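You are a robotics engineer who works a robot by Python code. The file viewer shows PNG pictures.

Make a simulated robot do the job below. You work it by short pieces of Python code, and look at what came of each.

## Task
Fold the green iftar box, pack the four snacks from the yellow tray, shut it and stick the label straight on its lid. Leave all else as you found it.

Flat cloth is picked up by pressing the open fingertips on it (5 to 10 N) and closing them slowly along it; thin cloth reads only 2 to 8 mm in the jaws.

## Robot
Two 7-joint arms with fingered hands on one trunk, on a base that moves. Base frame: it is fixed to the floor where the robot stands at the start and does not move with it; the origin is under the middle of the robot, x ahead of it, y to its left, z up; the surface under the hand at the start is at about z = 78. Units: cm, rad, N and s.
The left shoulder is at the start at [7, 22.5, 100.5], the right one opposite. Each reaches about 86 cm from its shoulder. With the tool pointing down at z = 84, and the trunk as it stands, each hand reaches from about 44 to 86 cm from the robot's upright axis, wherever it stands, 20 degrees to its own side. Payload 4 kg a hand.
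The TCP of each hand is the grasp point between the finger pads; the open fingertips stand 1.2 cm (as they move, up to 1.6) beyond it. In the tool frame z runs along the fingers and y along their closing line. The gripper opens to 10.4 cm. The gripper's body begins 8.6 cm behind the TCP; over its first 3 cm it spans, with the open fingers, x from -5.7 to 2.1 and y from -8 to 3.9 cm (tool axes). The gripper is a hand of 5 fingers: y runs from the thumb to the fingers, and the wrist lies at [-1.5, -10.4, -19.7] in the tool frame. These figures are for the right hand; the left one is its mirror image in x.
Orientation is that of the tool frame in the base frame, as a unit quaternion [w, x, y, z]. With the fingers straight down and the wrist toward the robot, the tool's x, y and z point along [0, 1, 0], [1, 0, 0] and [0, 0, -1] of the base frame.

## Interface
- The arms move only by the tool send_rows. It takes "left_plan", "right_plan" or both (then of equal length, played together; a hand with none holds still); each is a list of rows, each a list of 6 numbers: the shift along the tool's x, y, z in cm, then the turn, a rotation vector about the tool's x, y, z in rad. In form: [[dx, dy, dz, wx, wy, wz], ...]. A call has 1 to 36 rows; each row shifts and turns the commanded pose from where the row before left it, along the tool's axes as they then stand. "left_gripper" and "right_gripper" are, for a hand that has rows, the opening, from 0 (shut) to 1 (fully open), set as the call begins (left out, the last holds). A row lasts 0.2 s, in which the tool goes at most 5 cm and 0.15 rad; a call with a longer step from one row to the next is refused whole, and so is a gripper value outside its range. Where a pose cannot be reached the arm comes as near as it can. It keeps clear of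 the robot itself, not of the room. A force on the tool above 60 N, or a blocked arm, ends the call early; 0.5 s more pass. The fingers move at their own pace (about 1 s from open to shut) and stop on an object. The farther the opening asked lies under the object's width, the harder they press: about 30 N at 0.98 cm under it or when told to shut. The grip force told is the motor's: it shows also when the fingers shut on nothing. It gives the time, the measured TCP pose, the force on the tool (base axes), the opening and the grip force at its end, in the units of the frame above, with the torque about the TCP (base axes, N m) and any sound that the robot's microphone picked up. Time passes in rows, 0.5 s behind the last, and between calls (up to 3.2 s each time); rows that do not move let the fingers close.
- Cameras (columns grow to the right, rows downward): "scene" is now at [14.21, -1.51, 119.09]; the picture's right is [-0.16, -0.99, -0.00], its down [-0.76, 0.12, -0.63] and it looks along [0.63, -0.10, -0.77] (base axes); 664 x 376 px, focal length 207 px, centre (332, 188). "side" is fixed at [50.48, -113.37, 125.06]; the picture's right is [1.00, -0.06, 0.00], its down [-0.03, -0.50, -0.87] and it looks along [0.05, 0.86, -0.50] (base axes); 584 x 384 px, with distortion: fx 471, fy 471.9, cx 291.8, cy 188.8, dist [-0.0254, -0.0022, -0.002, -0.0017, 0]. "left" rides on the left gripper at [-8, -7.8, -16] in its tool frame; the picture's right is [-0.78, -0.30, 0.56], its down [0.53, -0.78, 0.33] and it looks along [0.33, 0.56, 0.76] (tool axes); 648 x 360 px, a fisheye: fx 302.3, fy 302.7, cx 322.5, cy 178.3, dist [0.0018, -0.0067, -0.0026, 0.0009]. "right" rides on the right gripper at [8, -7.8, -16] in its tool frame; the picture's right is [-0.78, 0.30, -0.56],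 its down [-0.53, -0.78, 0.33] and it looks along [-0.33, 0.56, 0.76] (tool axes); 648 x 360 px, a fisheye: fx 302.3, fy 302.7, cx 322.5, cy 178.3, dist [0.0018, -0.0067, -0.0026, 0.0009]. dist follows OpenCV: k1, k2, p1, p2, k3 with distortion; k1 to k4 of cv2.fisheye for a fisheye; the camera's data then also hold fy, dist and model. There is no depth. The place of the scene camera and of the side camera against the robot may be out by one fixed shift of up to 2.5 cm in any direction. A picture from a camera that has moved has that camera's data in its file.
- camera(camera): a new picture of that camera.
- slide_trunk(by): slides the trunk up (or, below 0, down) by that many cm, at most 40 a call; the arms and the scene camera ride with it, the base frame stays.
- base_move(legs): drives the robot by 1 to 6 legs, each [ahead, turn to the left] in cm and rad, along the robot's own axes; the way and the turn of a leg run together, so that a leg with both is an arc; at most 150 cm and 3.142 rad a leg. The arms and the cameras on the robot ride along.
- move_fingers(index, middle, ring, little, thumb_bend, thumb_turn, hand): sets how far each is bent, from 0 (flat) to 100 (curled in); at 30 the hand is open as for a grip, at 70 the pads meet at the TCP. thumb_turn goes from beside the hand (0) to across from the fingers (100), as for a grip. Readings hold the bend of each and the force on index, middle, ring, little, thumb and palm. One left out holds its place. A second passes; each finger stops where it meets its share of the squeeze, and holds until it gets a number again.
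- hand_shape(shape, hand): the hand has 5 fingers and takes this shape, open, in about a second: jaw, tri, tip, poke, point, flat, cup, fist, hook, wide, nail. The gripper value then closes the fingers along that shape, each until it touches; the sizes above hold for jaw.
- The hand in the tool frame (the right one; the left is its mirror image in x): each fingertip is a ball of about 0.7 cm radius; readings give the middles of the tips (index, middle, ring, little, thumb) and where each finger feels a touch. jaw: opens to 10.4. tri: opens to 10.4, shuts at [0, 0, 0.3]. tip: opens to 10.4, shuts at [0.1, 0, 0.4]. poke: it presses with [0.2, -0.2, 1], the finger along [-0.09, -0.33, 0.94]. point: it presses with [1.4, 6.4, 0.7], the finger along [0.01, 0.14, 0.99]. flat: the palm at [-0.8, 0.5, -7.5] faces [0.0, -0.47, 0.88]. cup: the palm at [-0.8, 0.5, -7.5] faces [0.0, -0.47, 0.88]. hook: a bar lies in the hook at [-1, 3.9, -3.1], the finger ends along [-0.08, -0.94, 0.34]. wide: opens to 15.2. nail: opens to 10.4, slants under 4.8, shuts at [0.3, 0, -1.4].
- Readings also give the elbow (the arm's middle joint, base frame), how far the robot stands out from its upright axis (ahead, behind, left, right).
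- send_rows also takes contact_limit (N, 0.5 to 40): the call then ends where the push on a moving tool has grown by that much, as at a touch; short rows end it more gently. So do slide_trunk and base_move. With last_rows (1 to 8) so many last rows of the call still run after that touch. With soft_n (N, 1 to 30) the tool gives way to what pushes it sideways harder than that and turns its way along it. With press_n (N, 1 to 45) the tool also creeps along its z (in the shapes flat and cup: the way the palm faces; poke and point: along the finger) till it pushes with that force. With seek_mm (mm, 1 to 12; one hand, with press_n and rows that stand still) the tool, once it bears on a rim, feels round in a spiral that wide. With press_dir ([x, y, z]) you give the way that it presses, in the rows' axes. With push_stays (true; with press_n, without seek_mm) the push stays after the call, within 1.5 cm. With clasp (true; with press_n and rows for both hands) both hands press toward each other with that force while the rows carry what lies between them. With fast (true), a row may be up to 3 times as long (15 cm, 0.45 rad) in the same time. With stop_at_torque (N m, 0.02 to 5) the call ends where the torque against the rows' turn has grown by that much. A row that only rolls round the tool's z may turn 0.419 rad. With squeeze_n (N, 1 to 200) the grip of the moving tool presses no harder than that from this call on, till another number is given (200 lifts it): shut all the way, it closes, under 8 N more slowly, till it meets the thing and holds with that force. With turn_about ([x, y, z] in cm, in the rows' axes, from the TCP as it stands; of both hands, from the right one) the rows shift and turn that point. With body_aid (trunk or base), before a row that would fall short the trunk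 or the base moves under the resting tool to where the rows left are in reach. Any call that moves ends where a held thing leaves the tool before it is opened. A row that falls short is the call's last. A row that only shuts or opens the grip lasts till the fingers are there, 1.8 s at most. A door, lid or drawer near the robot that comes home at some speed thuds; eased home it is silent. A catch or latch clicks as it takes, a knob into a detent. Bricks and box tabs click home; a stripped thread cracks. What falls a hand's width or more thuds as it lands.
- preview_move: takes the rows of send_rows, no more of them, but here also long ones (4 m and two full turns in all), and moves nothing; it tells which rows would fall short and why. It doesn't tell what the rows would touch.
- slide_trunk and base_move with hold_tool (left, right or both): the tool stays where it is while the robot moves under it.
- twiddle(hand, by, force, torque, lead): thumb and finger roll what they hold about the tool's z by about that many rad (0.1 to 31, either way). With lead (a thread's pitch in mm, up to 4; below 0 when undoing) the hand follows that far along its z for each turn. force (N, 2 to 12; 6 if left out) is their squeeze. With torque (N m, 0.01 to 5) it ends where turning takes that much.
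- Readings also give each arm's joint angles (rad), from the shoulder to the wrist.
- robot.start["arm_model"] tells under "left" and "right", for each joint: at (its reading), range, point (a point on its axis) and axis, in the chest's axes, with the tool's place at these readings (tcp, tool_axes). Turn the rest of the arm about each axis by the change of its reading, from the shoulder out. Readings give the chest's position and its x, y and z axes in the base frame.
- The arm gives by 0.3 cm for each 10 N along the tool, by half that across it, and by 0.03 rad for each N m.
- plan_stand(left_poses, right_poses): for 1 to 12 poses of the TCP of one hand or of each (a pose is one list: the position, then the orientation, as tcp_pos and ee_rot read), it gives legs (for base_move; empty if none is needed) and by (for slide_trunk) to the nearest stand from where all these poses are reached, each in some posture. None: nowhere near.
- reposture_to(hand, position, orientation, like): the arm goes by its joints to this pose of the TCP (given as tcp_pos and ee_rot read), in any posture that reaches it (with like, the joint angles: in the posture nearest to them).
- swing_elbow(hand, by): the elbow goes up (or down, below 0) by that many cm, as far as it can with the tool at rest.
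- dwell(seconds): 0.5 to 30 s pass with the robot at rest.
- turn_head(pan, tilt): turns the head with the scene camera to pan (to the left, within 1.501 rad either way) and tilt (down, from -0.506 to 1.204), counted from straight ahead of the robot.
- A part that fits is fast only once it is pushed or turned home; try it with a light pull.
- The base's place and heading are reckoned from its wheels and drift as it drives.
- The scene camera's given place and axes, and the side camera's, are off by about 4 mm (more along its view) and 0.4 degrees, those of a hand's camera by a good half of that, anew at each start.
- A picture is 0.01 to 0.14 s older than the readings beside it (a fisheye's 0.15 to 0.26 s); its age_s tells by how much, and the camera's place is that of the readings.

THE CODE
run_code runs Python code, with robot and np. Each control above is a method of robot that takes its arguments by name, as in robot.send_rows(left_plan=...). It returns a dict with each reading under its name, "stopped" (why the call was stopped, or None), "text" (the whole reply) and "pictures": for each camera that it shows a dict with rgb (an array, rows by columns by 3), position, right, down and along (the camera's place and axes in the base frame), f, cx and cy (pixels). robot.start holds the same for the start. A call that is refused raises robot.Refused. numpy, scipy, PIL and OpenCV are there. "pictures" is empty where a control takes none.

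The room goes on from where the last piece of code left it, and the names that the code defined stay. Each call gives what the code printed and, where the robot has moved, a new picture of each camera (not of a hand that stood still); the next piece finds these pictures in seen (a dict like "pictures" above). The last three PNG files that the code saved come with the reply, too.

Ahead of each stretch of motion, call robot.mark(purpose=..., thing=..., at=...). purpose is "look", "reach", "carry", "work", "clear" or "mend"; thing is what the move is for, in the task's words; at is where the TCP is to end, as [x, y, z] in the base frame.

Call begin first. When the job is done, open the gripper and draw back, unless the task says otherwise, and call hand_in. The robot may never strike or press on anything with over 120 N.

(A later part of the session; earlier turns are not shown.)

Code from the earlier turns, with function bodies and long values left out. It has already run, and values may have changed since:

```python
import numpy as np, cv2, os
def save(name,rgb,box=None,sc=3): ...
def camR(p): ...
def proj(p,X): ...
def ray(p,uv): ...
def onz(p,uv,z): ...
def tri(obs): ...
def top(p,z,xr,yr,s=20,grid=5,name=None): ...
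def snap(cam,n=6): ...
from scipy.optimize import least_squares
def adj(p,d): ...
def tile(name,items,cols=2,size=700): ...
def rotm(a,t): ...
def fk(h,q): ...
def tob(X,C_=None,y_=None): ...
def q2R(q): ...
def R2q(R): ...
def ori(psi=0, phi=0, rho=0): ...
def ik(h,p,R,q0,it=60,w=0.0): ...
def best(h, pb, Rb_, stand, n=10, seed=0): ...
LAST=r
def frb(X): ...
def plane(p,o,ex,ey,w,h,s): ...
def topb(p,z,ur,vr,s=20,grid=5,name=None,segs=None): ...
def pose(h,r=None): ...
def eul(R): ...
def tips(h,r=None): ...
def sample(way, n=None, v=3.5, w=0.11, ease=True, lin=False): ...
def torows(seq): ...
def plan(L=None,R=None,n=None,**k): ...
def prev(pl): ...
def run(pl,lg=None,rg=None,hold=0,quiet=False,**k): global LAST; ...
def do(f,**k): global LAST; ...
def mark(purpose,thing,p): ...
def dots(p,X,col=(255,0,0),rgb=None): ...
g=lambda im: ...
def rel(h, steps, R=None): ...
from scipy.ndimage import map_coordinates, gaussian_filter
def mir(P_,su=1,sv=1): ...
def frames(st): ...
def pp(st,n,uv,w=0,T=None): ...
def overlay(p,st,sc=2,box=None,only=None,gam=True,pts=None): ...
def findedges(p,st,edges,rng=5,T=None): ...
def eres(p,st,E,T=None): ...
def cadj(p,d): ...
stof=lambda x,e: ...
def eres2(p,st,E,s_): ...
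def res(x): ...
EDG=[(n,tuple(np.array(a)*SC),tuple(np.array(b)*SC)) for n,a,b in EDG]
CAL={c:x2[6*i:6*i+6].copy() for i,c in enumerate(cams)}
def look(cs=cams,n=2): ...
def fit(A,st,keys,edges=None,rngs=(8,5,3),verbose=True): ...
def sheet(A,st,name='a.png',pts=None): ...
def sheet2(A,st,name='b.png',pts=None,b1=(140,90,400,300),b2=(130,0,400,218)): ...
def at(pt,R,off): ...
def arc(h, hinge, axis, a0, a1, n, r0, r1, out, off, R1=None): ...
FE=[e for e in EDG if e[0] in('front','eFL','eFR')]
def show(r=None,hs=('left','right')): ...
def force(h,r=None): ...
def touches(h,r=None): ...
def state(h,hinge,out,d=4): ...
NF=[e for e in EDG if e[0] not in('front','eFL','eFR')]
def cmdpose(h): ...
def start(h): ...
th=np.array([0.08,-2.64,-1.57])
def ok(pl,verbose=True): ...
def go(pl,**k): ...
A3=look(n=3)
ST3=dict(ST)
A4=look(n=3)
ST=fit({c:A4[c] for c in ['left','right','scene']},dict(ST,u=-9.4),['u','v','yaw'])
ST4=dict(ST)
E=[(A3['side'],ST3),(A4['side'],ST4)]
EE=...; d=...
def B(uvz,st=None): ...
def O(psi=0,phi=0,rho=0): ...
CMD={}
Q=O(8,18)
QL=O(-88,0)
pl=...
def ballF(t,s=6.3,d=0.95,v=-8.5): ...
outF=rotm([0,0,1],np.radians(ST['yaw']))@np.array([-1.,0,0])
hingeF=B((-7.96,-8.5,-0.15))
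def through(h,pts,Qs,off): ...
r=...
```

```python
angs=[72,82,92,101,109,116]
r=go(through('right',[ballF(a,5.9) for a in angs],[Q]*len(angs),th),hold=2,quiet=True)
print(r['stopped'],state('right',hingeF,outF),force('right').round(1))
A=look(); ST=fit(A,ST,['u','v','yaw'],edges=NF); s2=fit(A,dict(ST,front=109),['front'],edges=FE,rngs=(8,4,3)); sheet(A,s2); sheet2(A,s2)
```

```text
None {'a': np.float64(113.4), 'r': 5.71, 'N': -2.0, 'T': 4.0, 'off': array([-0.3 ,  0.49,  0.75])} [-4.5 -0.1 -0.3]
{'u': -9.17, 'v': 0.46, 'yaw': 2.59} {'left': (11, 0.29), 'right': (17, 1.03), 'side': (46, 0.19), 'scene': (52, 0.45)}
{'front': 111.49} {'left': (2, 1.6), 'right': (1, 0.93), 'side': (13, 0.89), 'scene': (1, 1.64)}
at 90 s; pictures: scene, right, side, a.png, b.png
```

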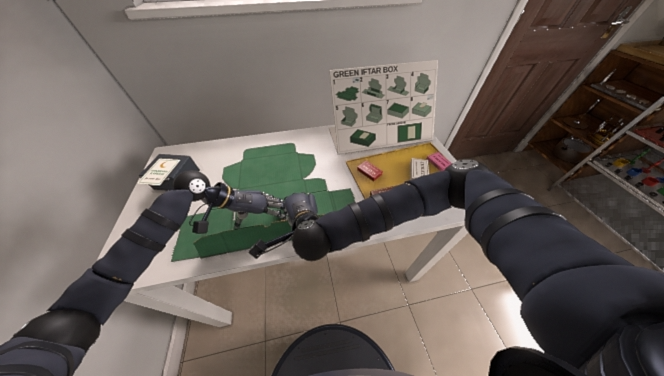

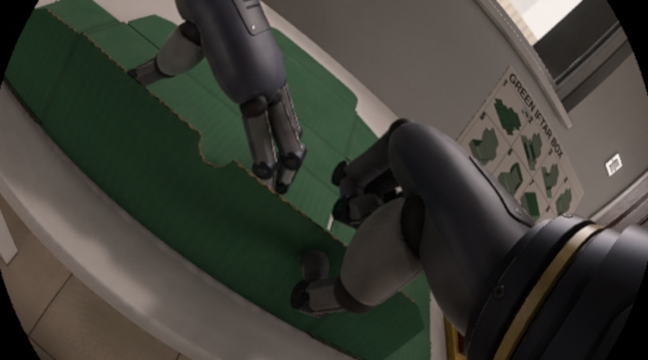

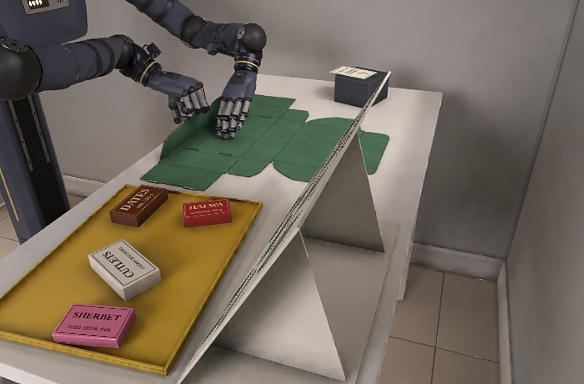

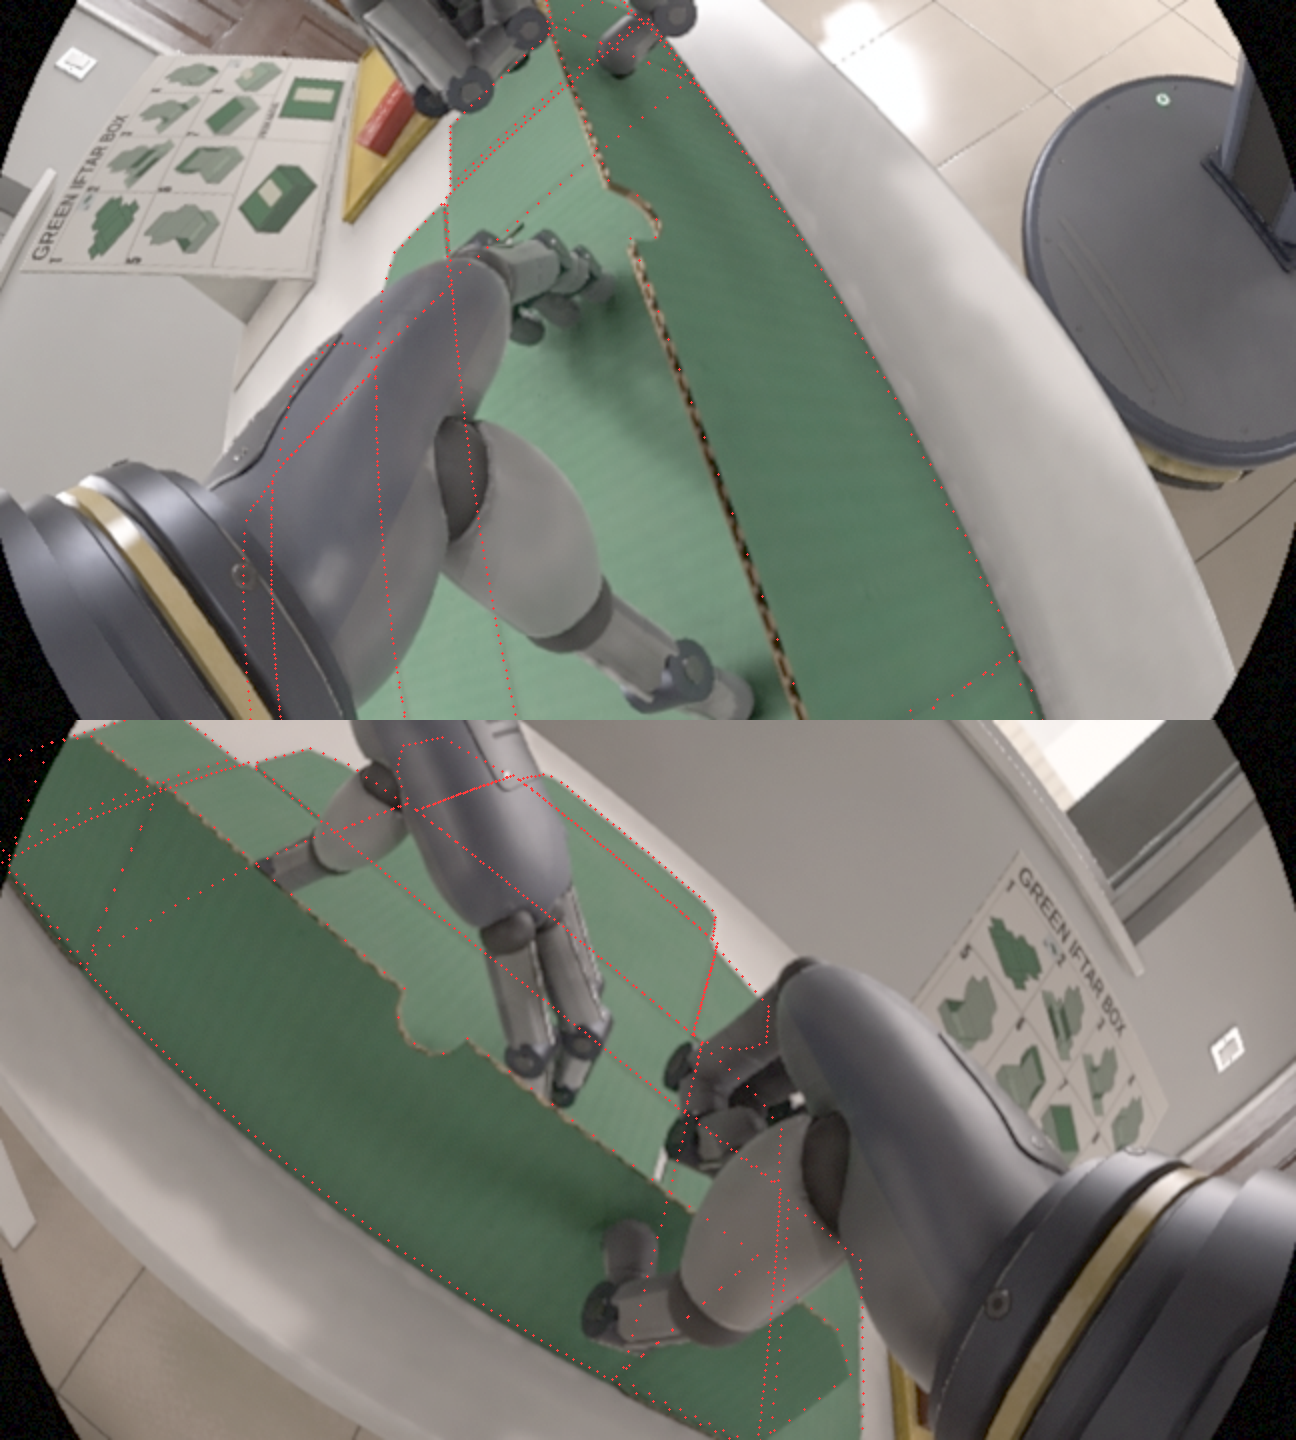

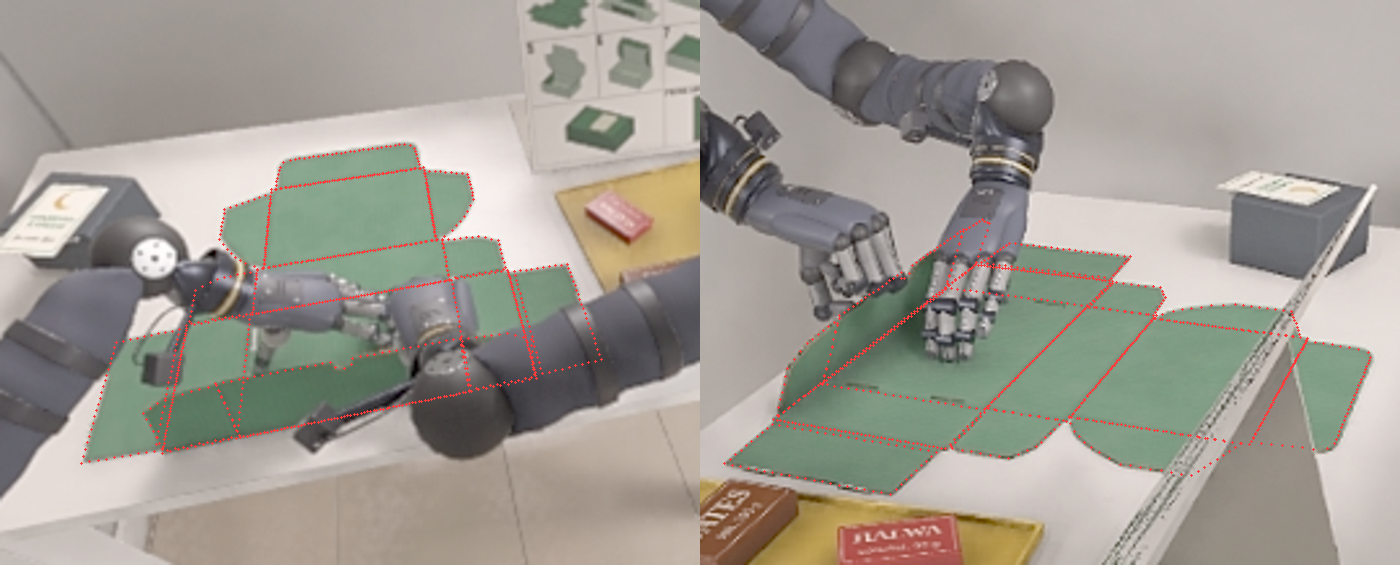

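```python
angs=[106,96,86]
r=go(through('right',[ballF(a,5.9) for a in angs],[Q]*len(angs),th),hold=2,quiet=True)
print(r['stopped'],state('right',hingeF,outF),force('right').round(1))
A=look(); ST=fit(A,ST,['u','v','yaw'],edges=NF)
def ridge(p,st,key,angles,pan,seg,w=-0.1):
    # brownness along a card edge for candidate angles
    im=p['rgb'].astype(float); br=gaussian_filter((im[...,0]-im[...,1])/(im.sum(2)+10),0.7); out=[]
    for a in angles:
        uv=proj(p,frb(pp(dict(st,**{key:a}),pan,np.linspace(seg[0],seg[1],40),w=w)))-0.5
        out.append(map_coordinates(br,[uv[:,1],uv[:,0]],order=1,mode='nearest').mean())
    return np.array(out)
an=np.arange(70,110,0.5); o=ridge(A['left'],ST,'front',an,'front',[(-15.24,2),(-15.24,7)]); print(an[np.argmax(o)],o.round(2)[::2])
s2=dict(ST,front=an[np.argmax(o)]); sheet(A,s2)
```

```text
None {'a': np.float64(85.2), 'r': 5.45, 'N': 0.8, 'T': 1.5, 'off': array([-0.26,  0.61,  0.62])} [-1.6  0.   0.7]
{'u': -9.25, 'v': 0.52, 'yaw': 2.42} {'left': (13, 0.38), 'right': (23, 1.41), 'side': (46, 0.36), 'scene': (54, 0.33)}
85.0 [ 0.02  0.02  0.02  0.02  0.02  0.02  0.02  0.02  0.02  0.02  0.02  0.02
  0.02  0.02  0.06  0.11 -0.   -0.1  -0.11 -0.12 -0.12 -0.12 -0.13 -0.13
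 -0.13 -0.13 -0.13 -0.13 -0.13 -0.13 -0.13 -0.13 -0.13 -0.13 -0.13 -0.13
 -0.13 -0.13 -0.13 -0.13]
at 91 s; pictures: scene, right, side, a.png
```

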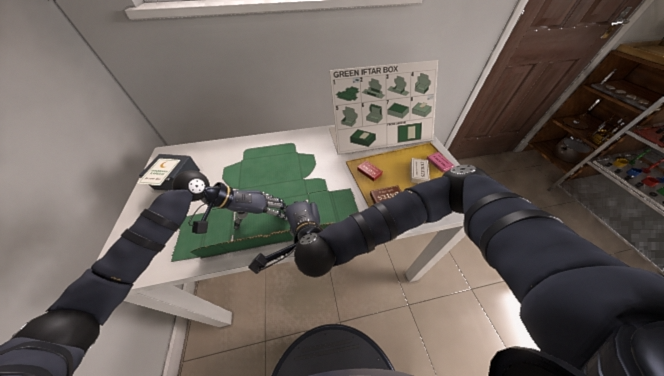

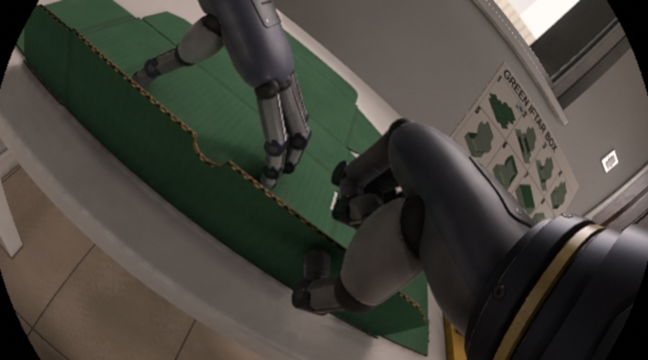

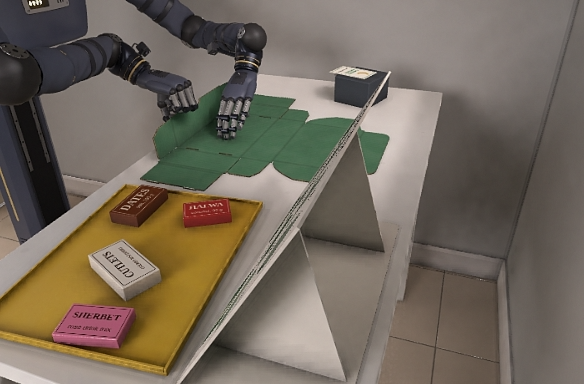

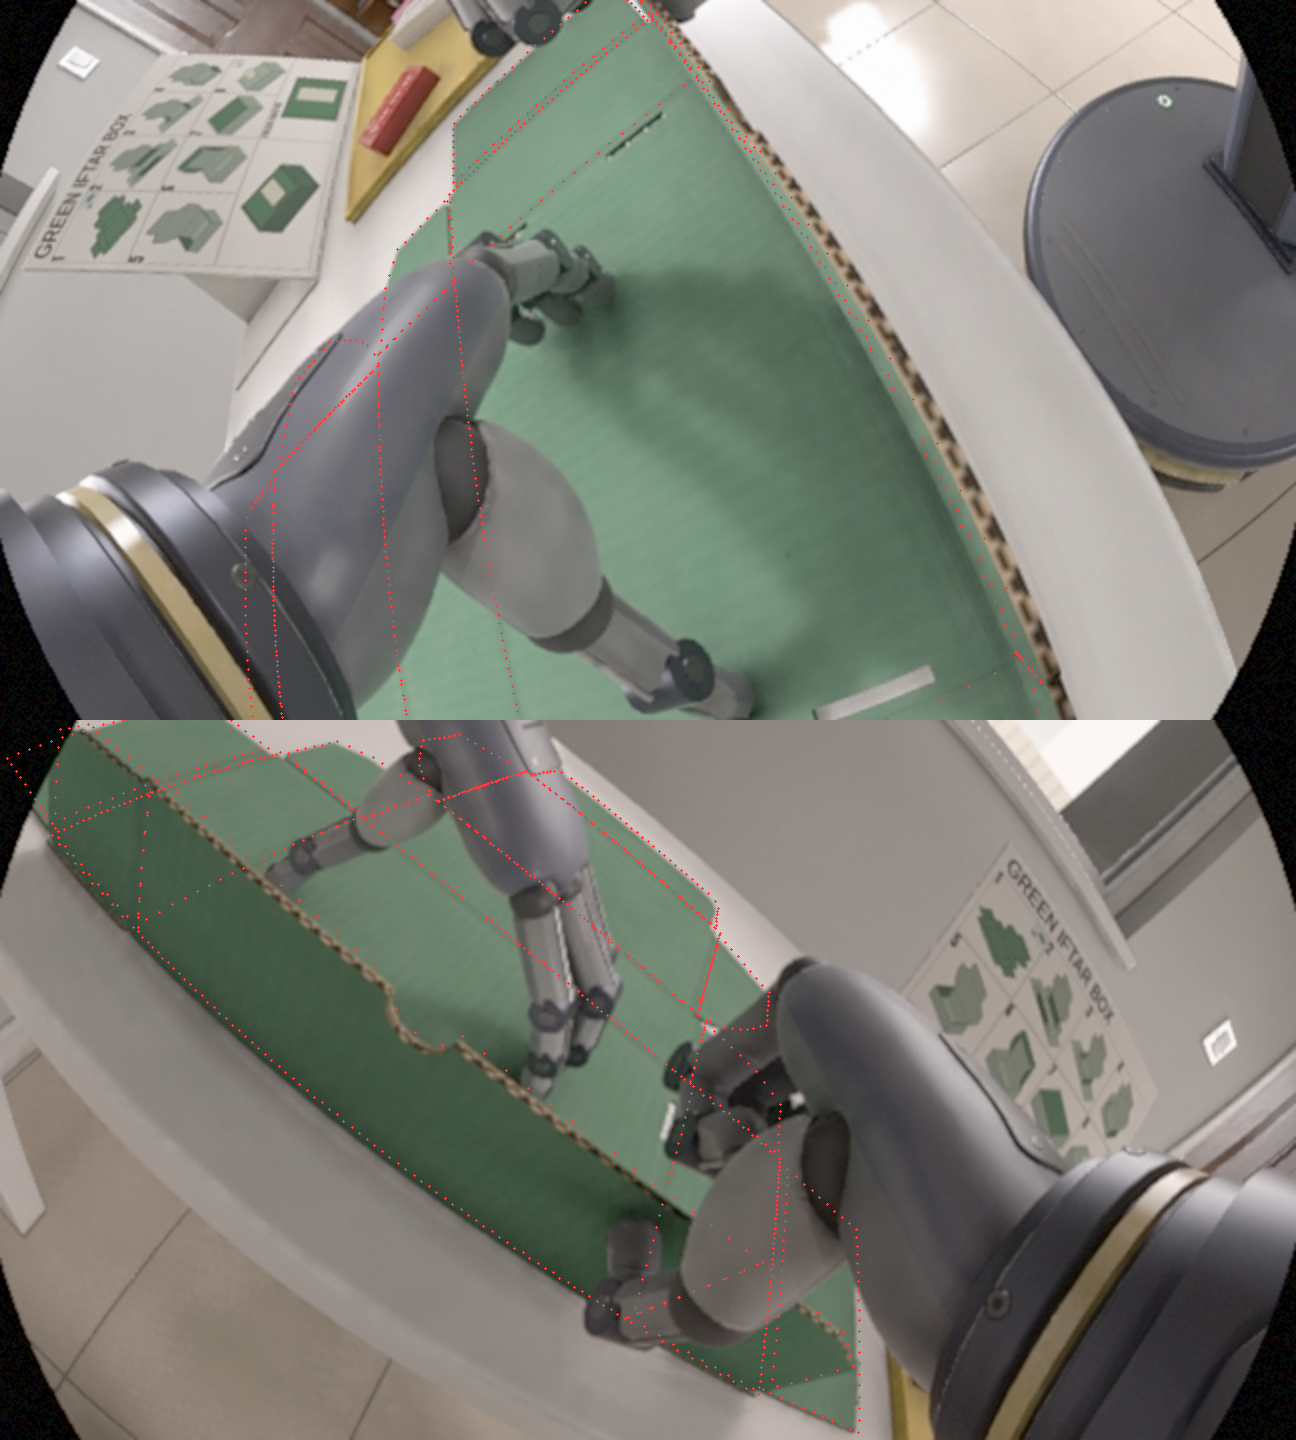

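```python
angs=[98,110,121,131,139]; Qs=[O(8-6*i/4,18) for i in range(5)]
r=go(through('right',[ballF(a,5.8,v=-8.5-1.2*min(1,(i+1)/3)) for i,a in enumerate(angs)],Qs,th),hold=4,quiet=True)
hingeF=B((-7.96,-9.7,-0.15)); print(r['stopped'],state('right',hingeF,outF),force('right').round(1),r['left_finger forces'],r['right_finger forces'])
A=look(); ST=fit(A,ST,['u','v','yaw'],edges=NF)
an=np.arange(115,150,0.5); o=ridge(A['right'],ST,'front',an,'front',[(-15.24,-6),(-15.24,-2)]); print(an[np.argmax(o)]); s2=dict(ST,front=an[np.argmax(o)]); sheet(A,s2)
```

```text
None {'a': np.float64(136.7), 'r': 5.93, 'N': -2.1, 'T': 4.5, 'off': array([-0.28,  0.6 ,  0.68])} [-4.6  0.3  1.9] [0.0, 15.8, 0.0, 0.1, 12.2, 0.1] [0.0, 0.0, 0.0, 0.1, 4.8, 0.1]
{'u': -9.19, 'v': 0.51, 'yaw': 2.54} {'left': (10, 0.45), 'right': (20, 0.43), 'side': (46, 0.27), 'scene': (50, 0.37)}
135.0
at 93 s; pictures: scene, right, side, a.png
```

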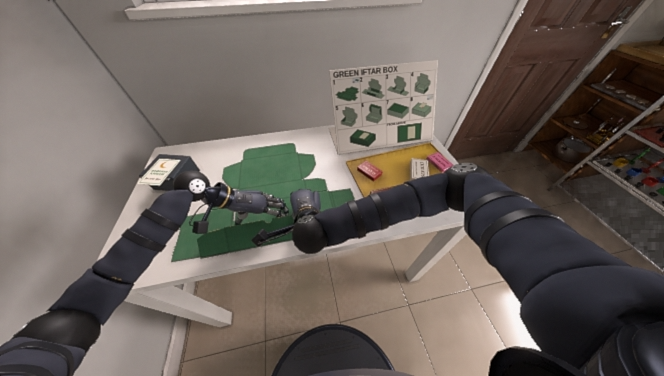

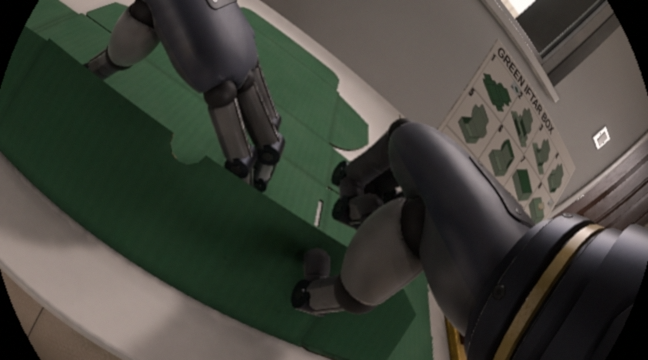

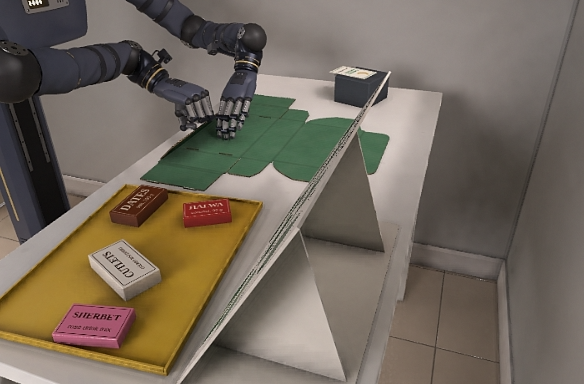

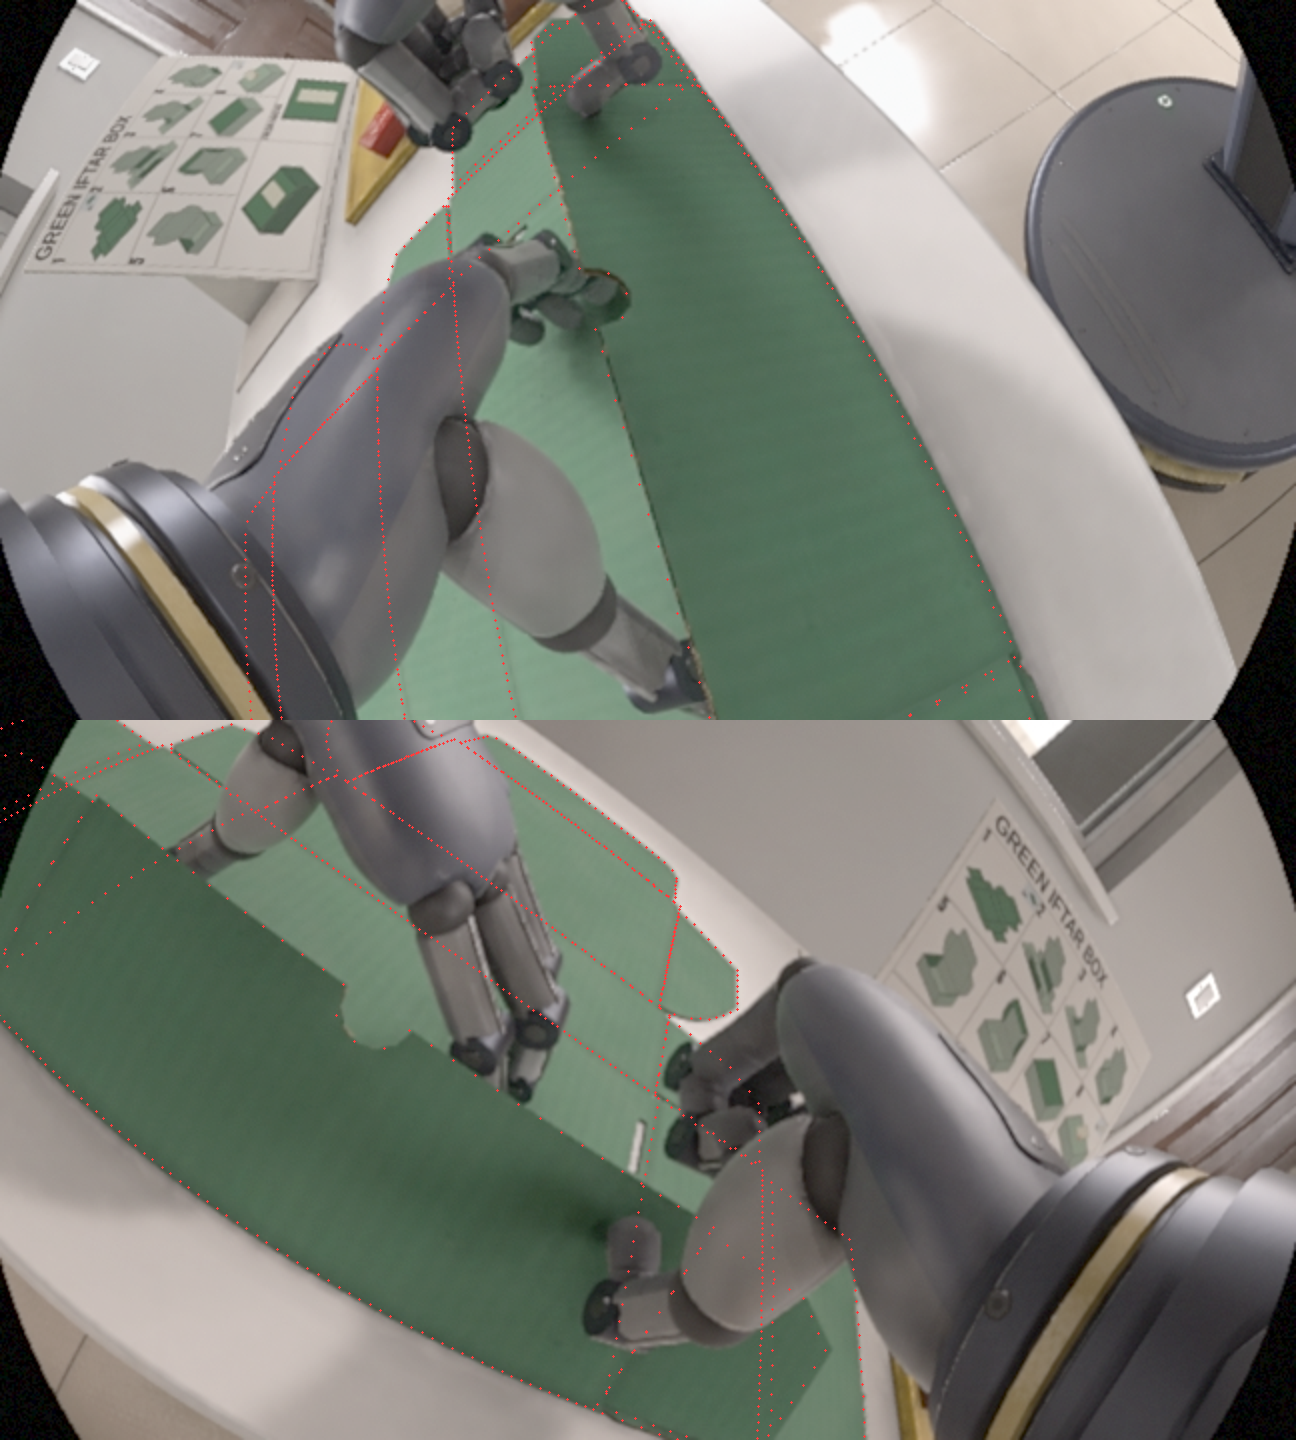

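```python
mark('clear','green iftar box: front wall',B((-7,-9.7,5)))
angs=[126,111,96,80]
r=go(through('right',[ballF(a,5.9,v=-9.7) for a in angs],[Qs[-1]]*4,th),hold=2,quiet=True)
print(r['stopped'],state('right',hingeF,outF),force('right').round(1))
A=look(); ST=fit(A,ST,['u','v','yaw'],edges=NF)
an=np.arange(70,110,0.5); o=ridge(A['left'],ST,'front',an,'front',[(-15.24,2),(-15.24,7)]); print(an[np.argmax(o)]); ST['front']=an[np.argmax(o)]; sheet(A,ST)
```

```text
None {'a': np.float64(78.4), 'r': 5.85, 'N': 0.4, 'T': 0.6, 'off': array([0.07, 0.66, 0.01])} [-0.7 -0.2  0.3]
{'u': -9.18, 'v': 0.45, 'yaw': 2.59} {'left': (16, 0.95), 'right': (24, 0.62), 'side': (47, 0.2), 'scene': (54, 0.41)}
78.5
at 95 s; pictures: scene, right, side, a.png
```

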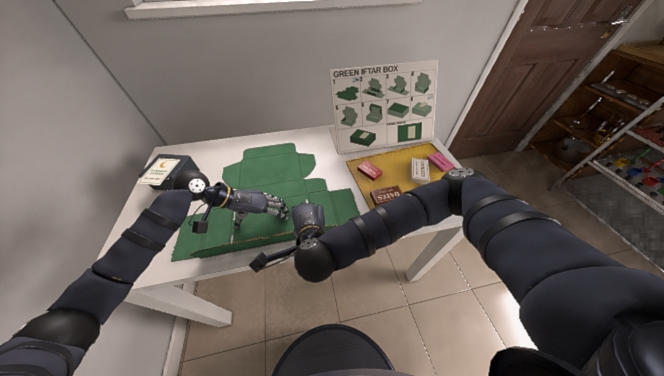

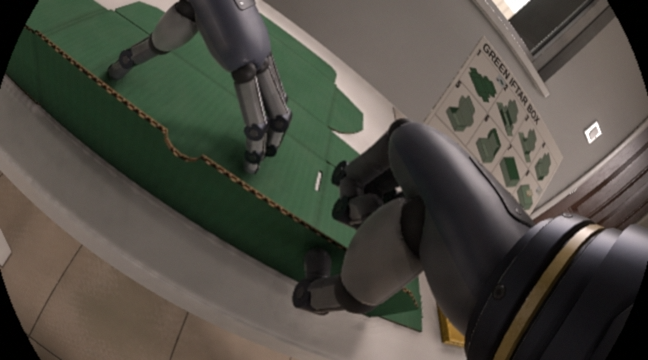

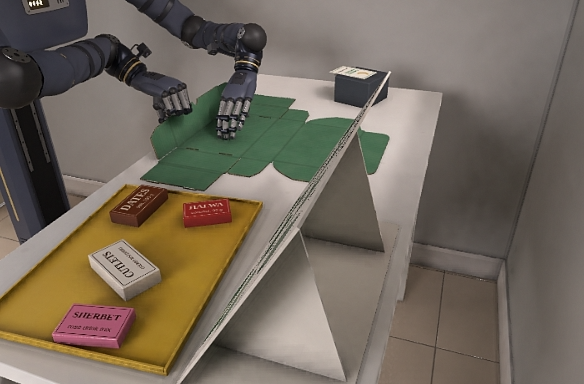

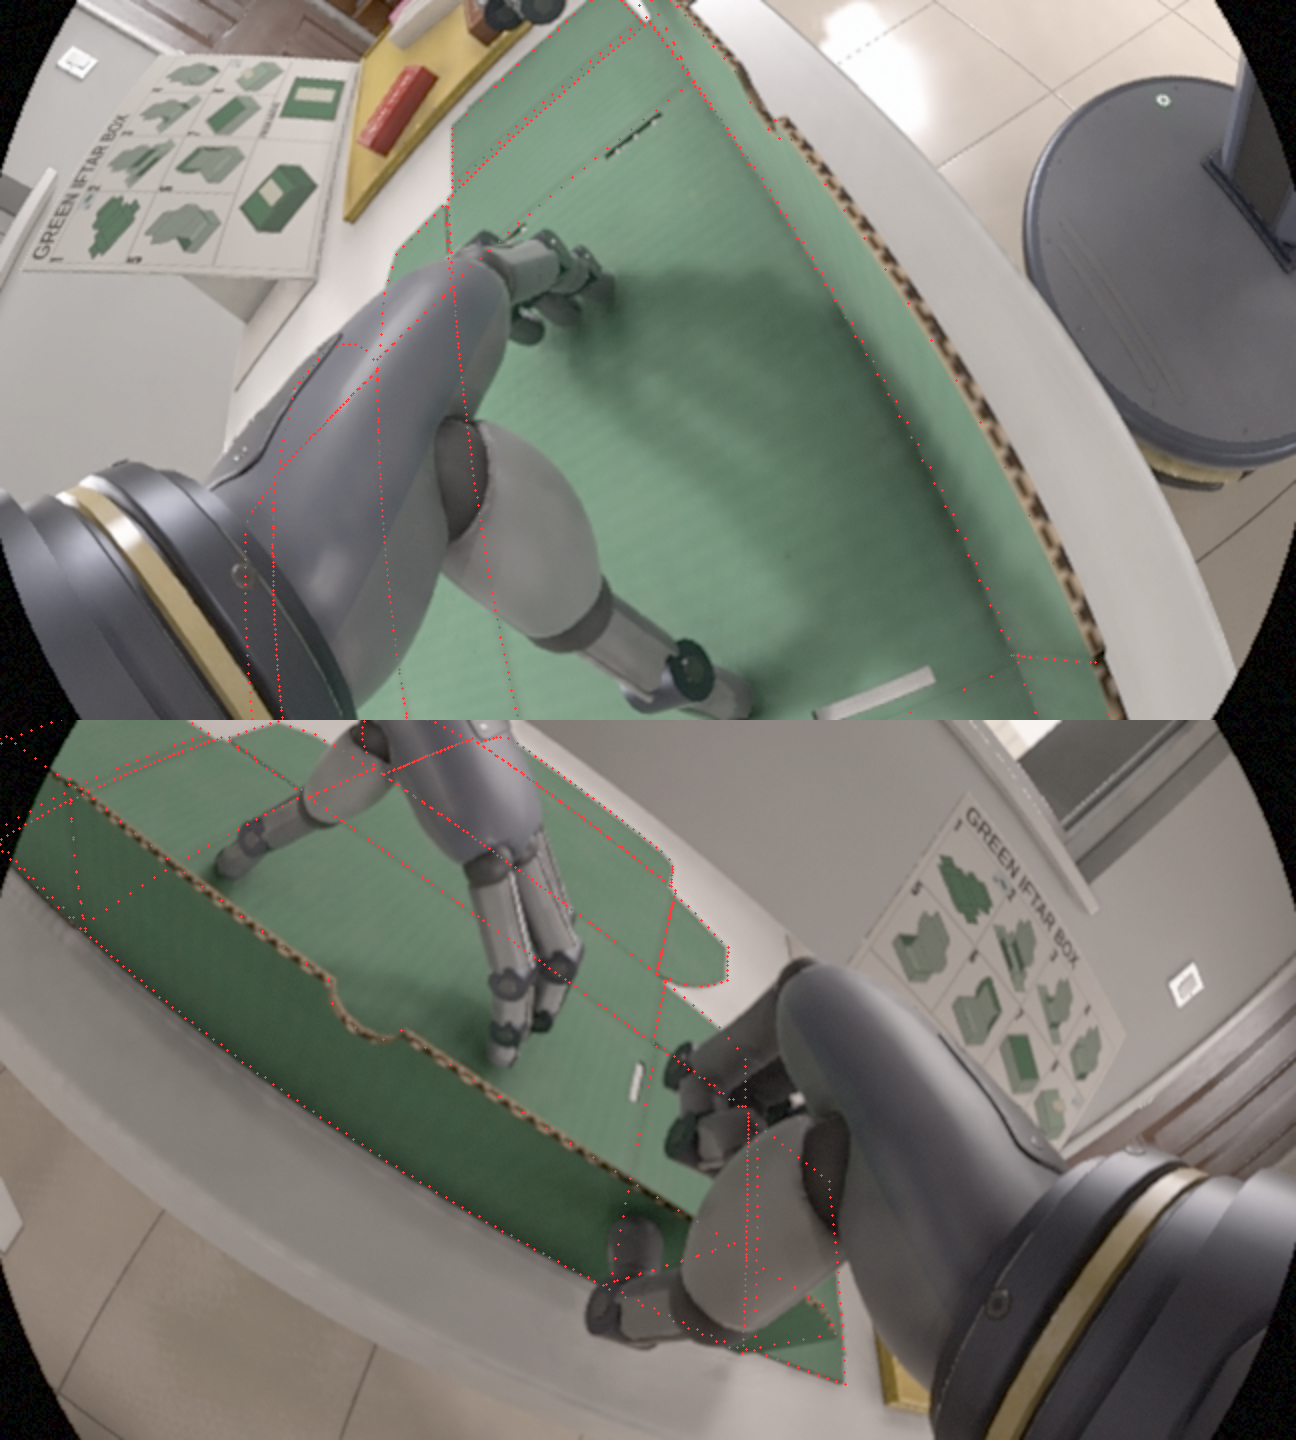

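```python
mark('work','green iftar box: crease the front wall',B((-0.5,-9.7,0.6)))
Q=Qs[-1]
r=go(through('right',[ballF(a,6.0,v=-9.7) for a in (72,64)],[Q]*2,th),quiet=True); print(state('right',hingeF,outF))
p=snap('left',2); p=cadj(p,CAL['left']); an=np.arange(50,90,0.5); o=ridge(p,ST,'front',an,'front',[(-15.24,2),(-15.24,7)]); print('rest',an[np.argmax(o)])
CMD['left']=None
pl=plan(L=[(B((-0.2,3,0.6)),O(-88,0)),(B((1.2,3.2,1.3)),O(-88,0)),(B((2.6,3.3,0.5)),O(-88,0))],v=1.3)
r=go(pl,quiet=True,lg=0.89); print(r['stopped'])
if r['stopped']:
    r=go(plan(L=[(B((1.2,3.2,1.3)),O(-88,0)),(B((2.6,3.3,0.5)),O(-88,0))],v=1.3),quiet=True)
r=run(rel('left',[(0,0,-0.3)]),hold=3,press_n=18,push_stays=True)
A=look(); ST=fit(A,ST,['u','v','yaw'],edges=NF)
```

```text
None
rest 71.0
None
t: 98.3
left p [-6.61  3.84 -0.13] eul [-85.7   0.6  -0.2] F [-0.9  3.4 12.3] w 13.64 ff [0.0, 13.7, 0.0, 0.0, 2.4, 0.0] q [0.67, 0.56, -0.69, 1.46, 1.36, -1.36, -1.01] el [-33.  28.  17.]
   tips [[-6.62, -3.56, 0.73], [-5.12, -3.6, 0.61], [-3.32, -3.49, 0.94], [-1.85, -2.9, 2.93], [-7.18, 11.36, 0.58]] touch {1: [-4.91, -3.85, -0.01], 4: [-7.15, 11.36, -0.02]}
{'u': -9.19, 'v': 0.45, 'yaw': 2.58} {'left': (20, 0.57), 'right': (21, 1.18), 'side': (45, 0.21), 'scene': (53, 0.27)}
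at 98 s; pictures: scene, right, left, side
```

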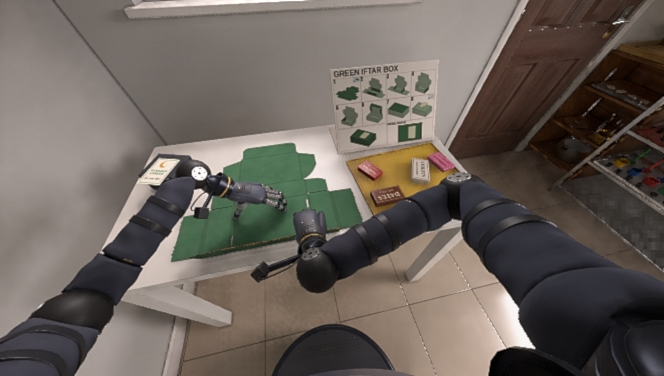

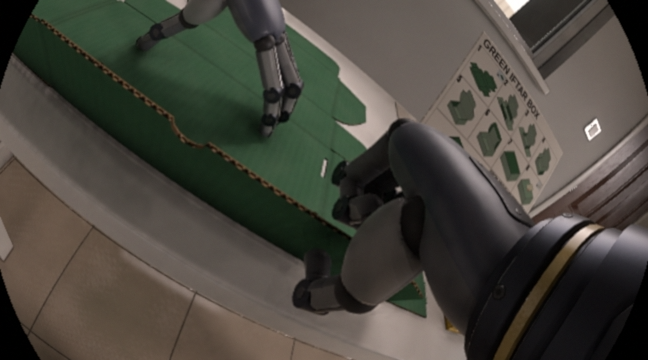

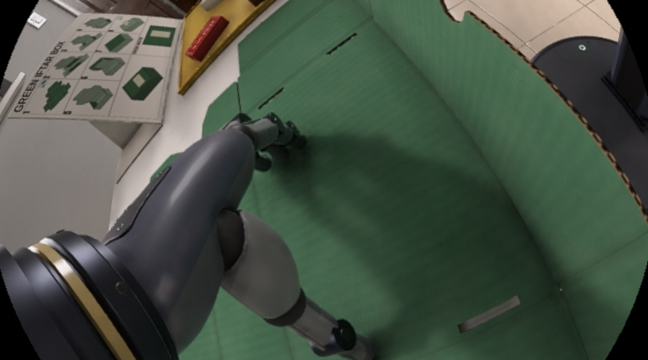

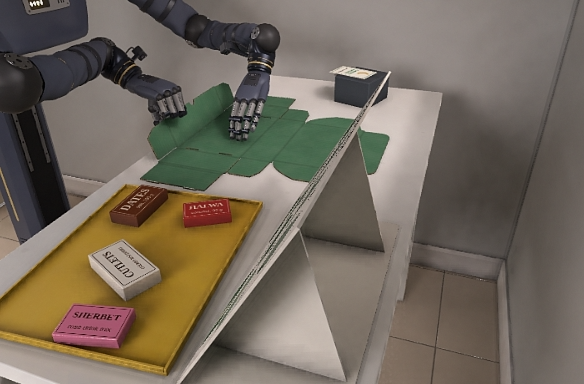

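```python
angs=[78,94,110,125,139]
r=go(through('right',[ballF(a,5.7,v=-9.9) for a in angs],[Q]*5,th),quiet=True); print(state('right',hingeF,outF))
angs=[147,155,163,170,176]
r=go(through('right',[ballF(a,5.6,v=-9.9) for a in angs],[Q]*5,th),quiet=True,contact_limit=8,hold=2); print(r['stopped'],state('right',hingeF,outF),force('right').round(1))
do('dwell',seconds=1.5); print(state('right',hingeF,outF),force('right').round(1)); show()
```

```text
{'a': np.float64(139.0), 'r': 6.08, 'N': -2.3, 'T': 5.9, 'off': array([-0.38,  0.6 ,  0.62])}
stopped in row 2 (right hand): the force on the tool changed by as much as was asked; the commanded pose now lies on the row's line, as far along as the tool got {'a': np.float64(143.9), 'r': 6.17, 'N': -1.1, 'T': 7.1, 'off': array([-0.32,  0.61,  0.9 ])} [-5.  -2.6  5.1]
{'a': np.float64(143.4), 'r': 6.15, 'N': -1.3, 'T': 7.0, 'off': array([-0.39,  0.57,  0.88])} [-5.2 -1.8  4.8]
t: 102.4
left p [-6.38  3.76 -0.21] eul [-85.    0.8   0. ] F [ 4.2  1.3 17.8] w 13.56 ff [0.1, 14.0, 0.0, 0.0, 3.7, 0.1] q [0.66, 0.56, -0.69, 1.45, 1.35, -1.34, -1.01] el [-34.  28.  17.]
   tips [[-6.3, -3.63, 0.67], [-4.66, -3.68, 0.63], [-3.0, -3.52, 0.9], [-1.55, -2.9, 2.89], [-7.17, 11.32, 0.5]] touch {1: [-4.59, -4.12, -0.11], 4: [-7.16, 11.32, -0.12]}
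right p [-9.64 -9.55  3.45] eul [ 4.2 17.9 -0.1] F [-5.2 -1.8  4.8] w 3.24 ff [0.0, 0.0, 0.1, 0.1, 7.0, 0.0] q [1.13, 0.35, -1.75, 1.94, 0.1, -1.51, 1.7] el [-24. -43.  24.]
   tips [[-12.04, -9.1, 8.76], [-11.37, -10.51, 7.83], [-11.9, -12.28, 8.49], [-12.09, -13.33, 9.17], [-12.67, -9.72, 4.17]] touch {4: [-11.83, -10.05, 3.51]}
at 102 s; pictures: scene, right, side
```

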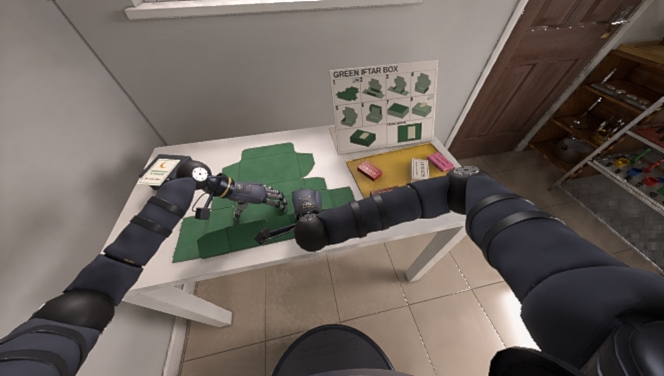

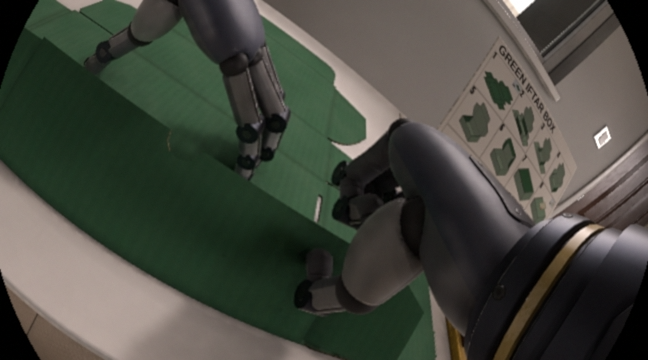

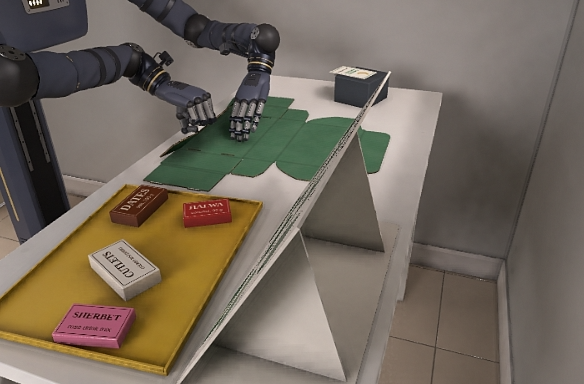

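```python
A=look(); ST=fit(A,dict(ST,u=-8.5,yaw=4),['u','v','yaw'],edges=NF)
s2=fit(A,dict(ST,front=137),['front'],edges=FE,rngs=(8,4,3)); sheet(A,s2); sheet2(A,s2)
```

```text
{'u': -8.86, 'v': 0.3, 'yaw': 3.91} {'left': (13, 0.44), 'right': (18, 0.35), 'side': (46, 0.28), 'scene': (47, 0.23)}
{'front': 138.07} {'left': (0, None), 'right': (0, None), 'side': (14, 1.07), 'scene': (0, None)}
at 102 s; pictures: a.png, b.png
```

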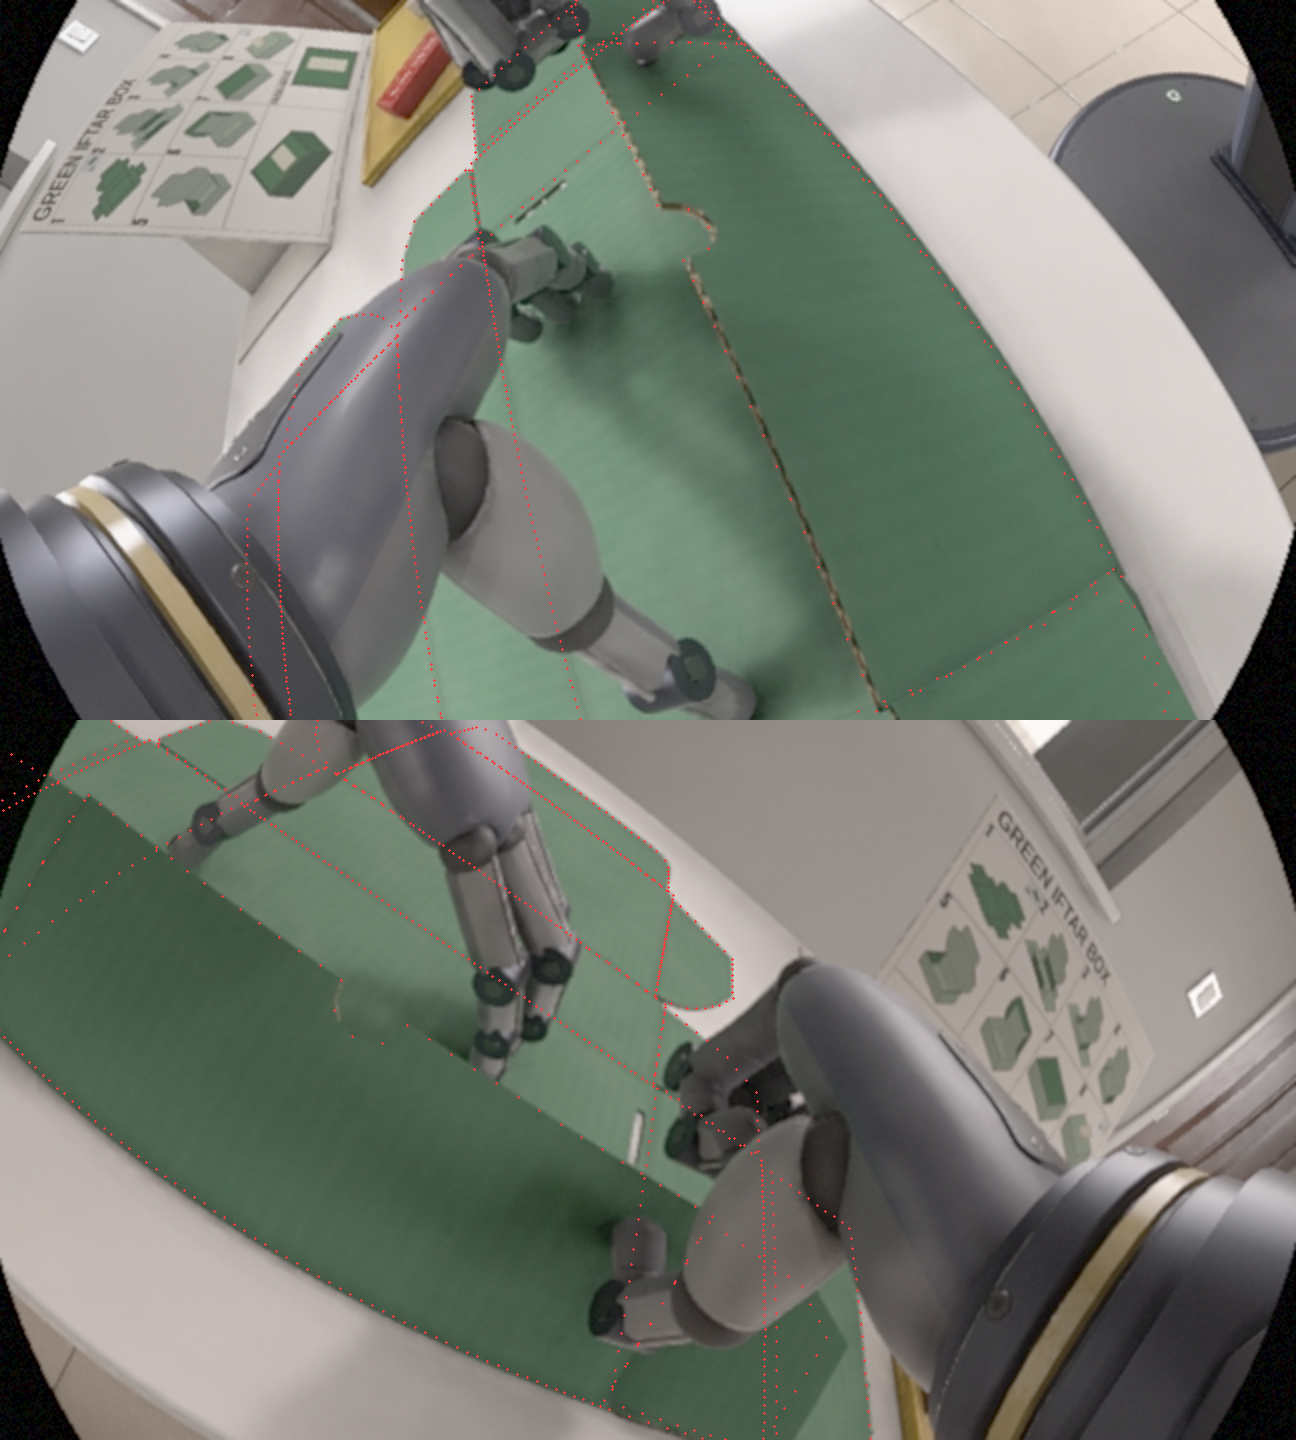

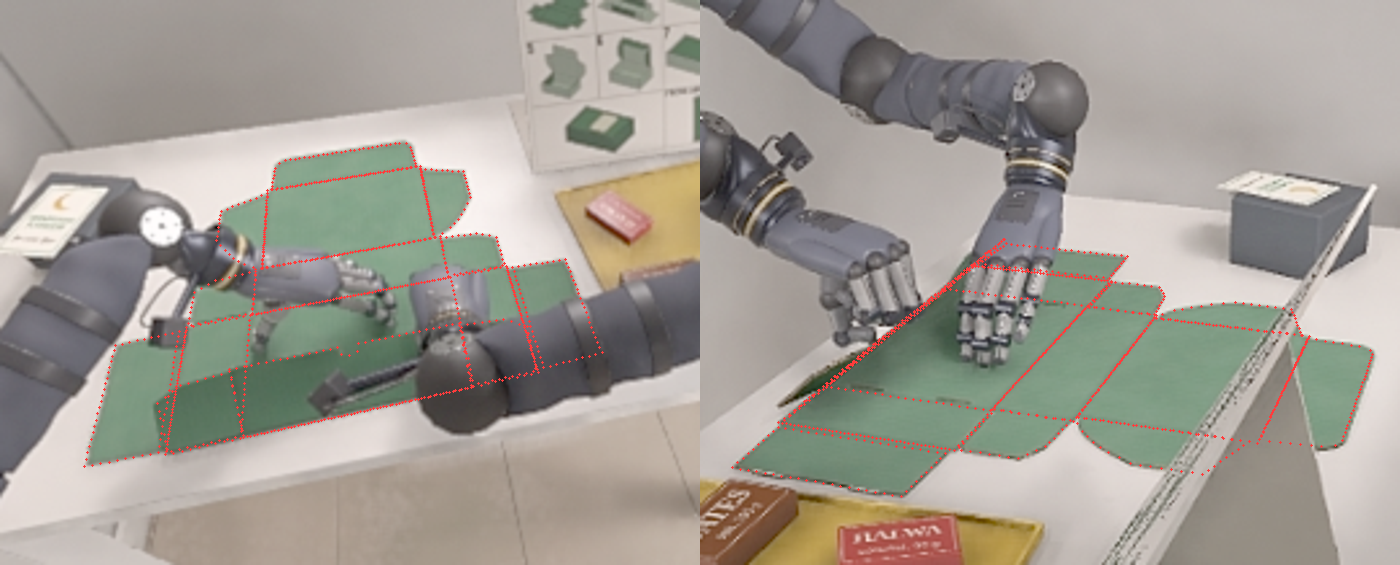

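```python
mark('clear','green iftar box: front wall',B((-9,-9.7,4.5)))
CMD['right']=None; angs=[128,112,96,80,66]
r=go(through('right',[ballF(a,5.9,v=-9.7) for a in angs],[Q]*5,th),hold=1,quiet=True); print(r['stopped'],state('right',hingeF,outF))
A=look(); ST=fit(A,ST,['u','v','yaw'],edges=NF)
an=np.arange(60,100,0.5); o=ridge(A['left'],ST,'front',an,'front',[(-15.24,2),(-15.24,7)]); print(an[np.argmax(o)]); ST['front']=an[np.argmax(o)]; sheet(A,ST); sheet2(A,ST)
```

```text
None None
{'u': -8.91, 'v': 0.37, 'yaw': 3.84} {'left': (15, 0.3), 'right': (21, 0.45), 'side': (46, 0.32), 'scene': (54, 0.32)}
75.5
at 105 s; pictures: scene, right, side, a.png, b.png
```

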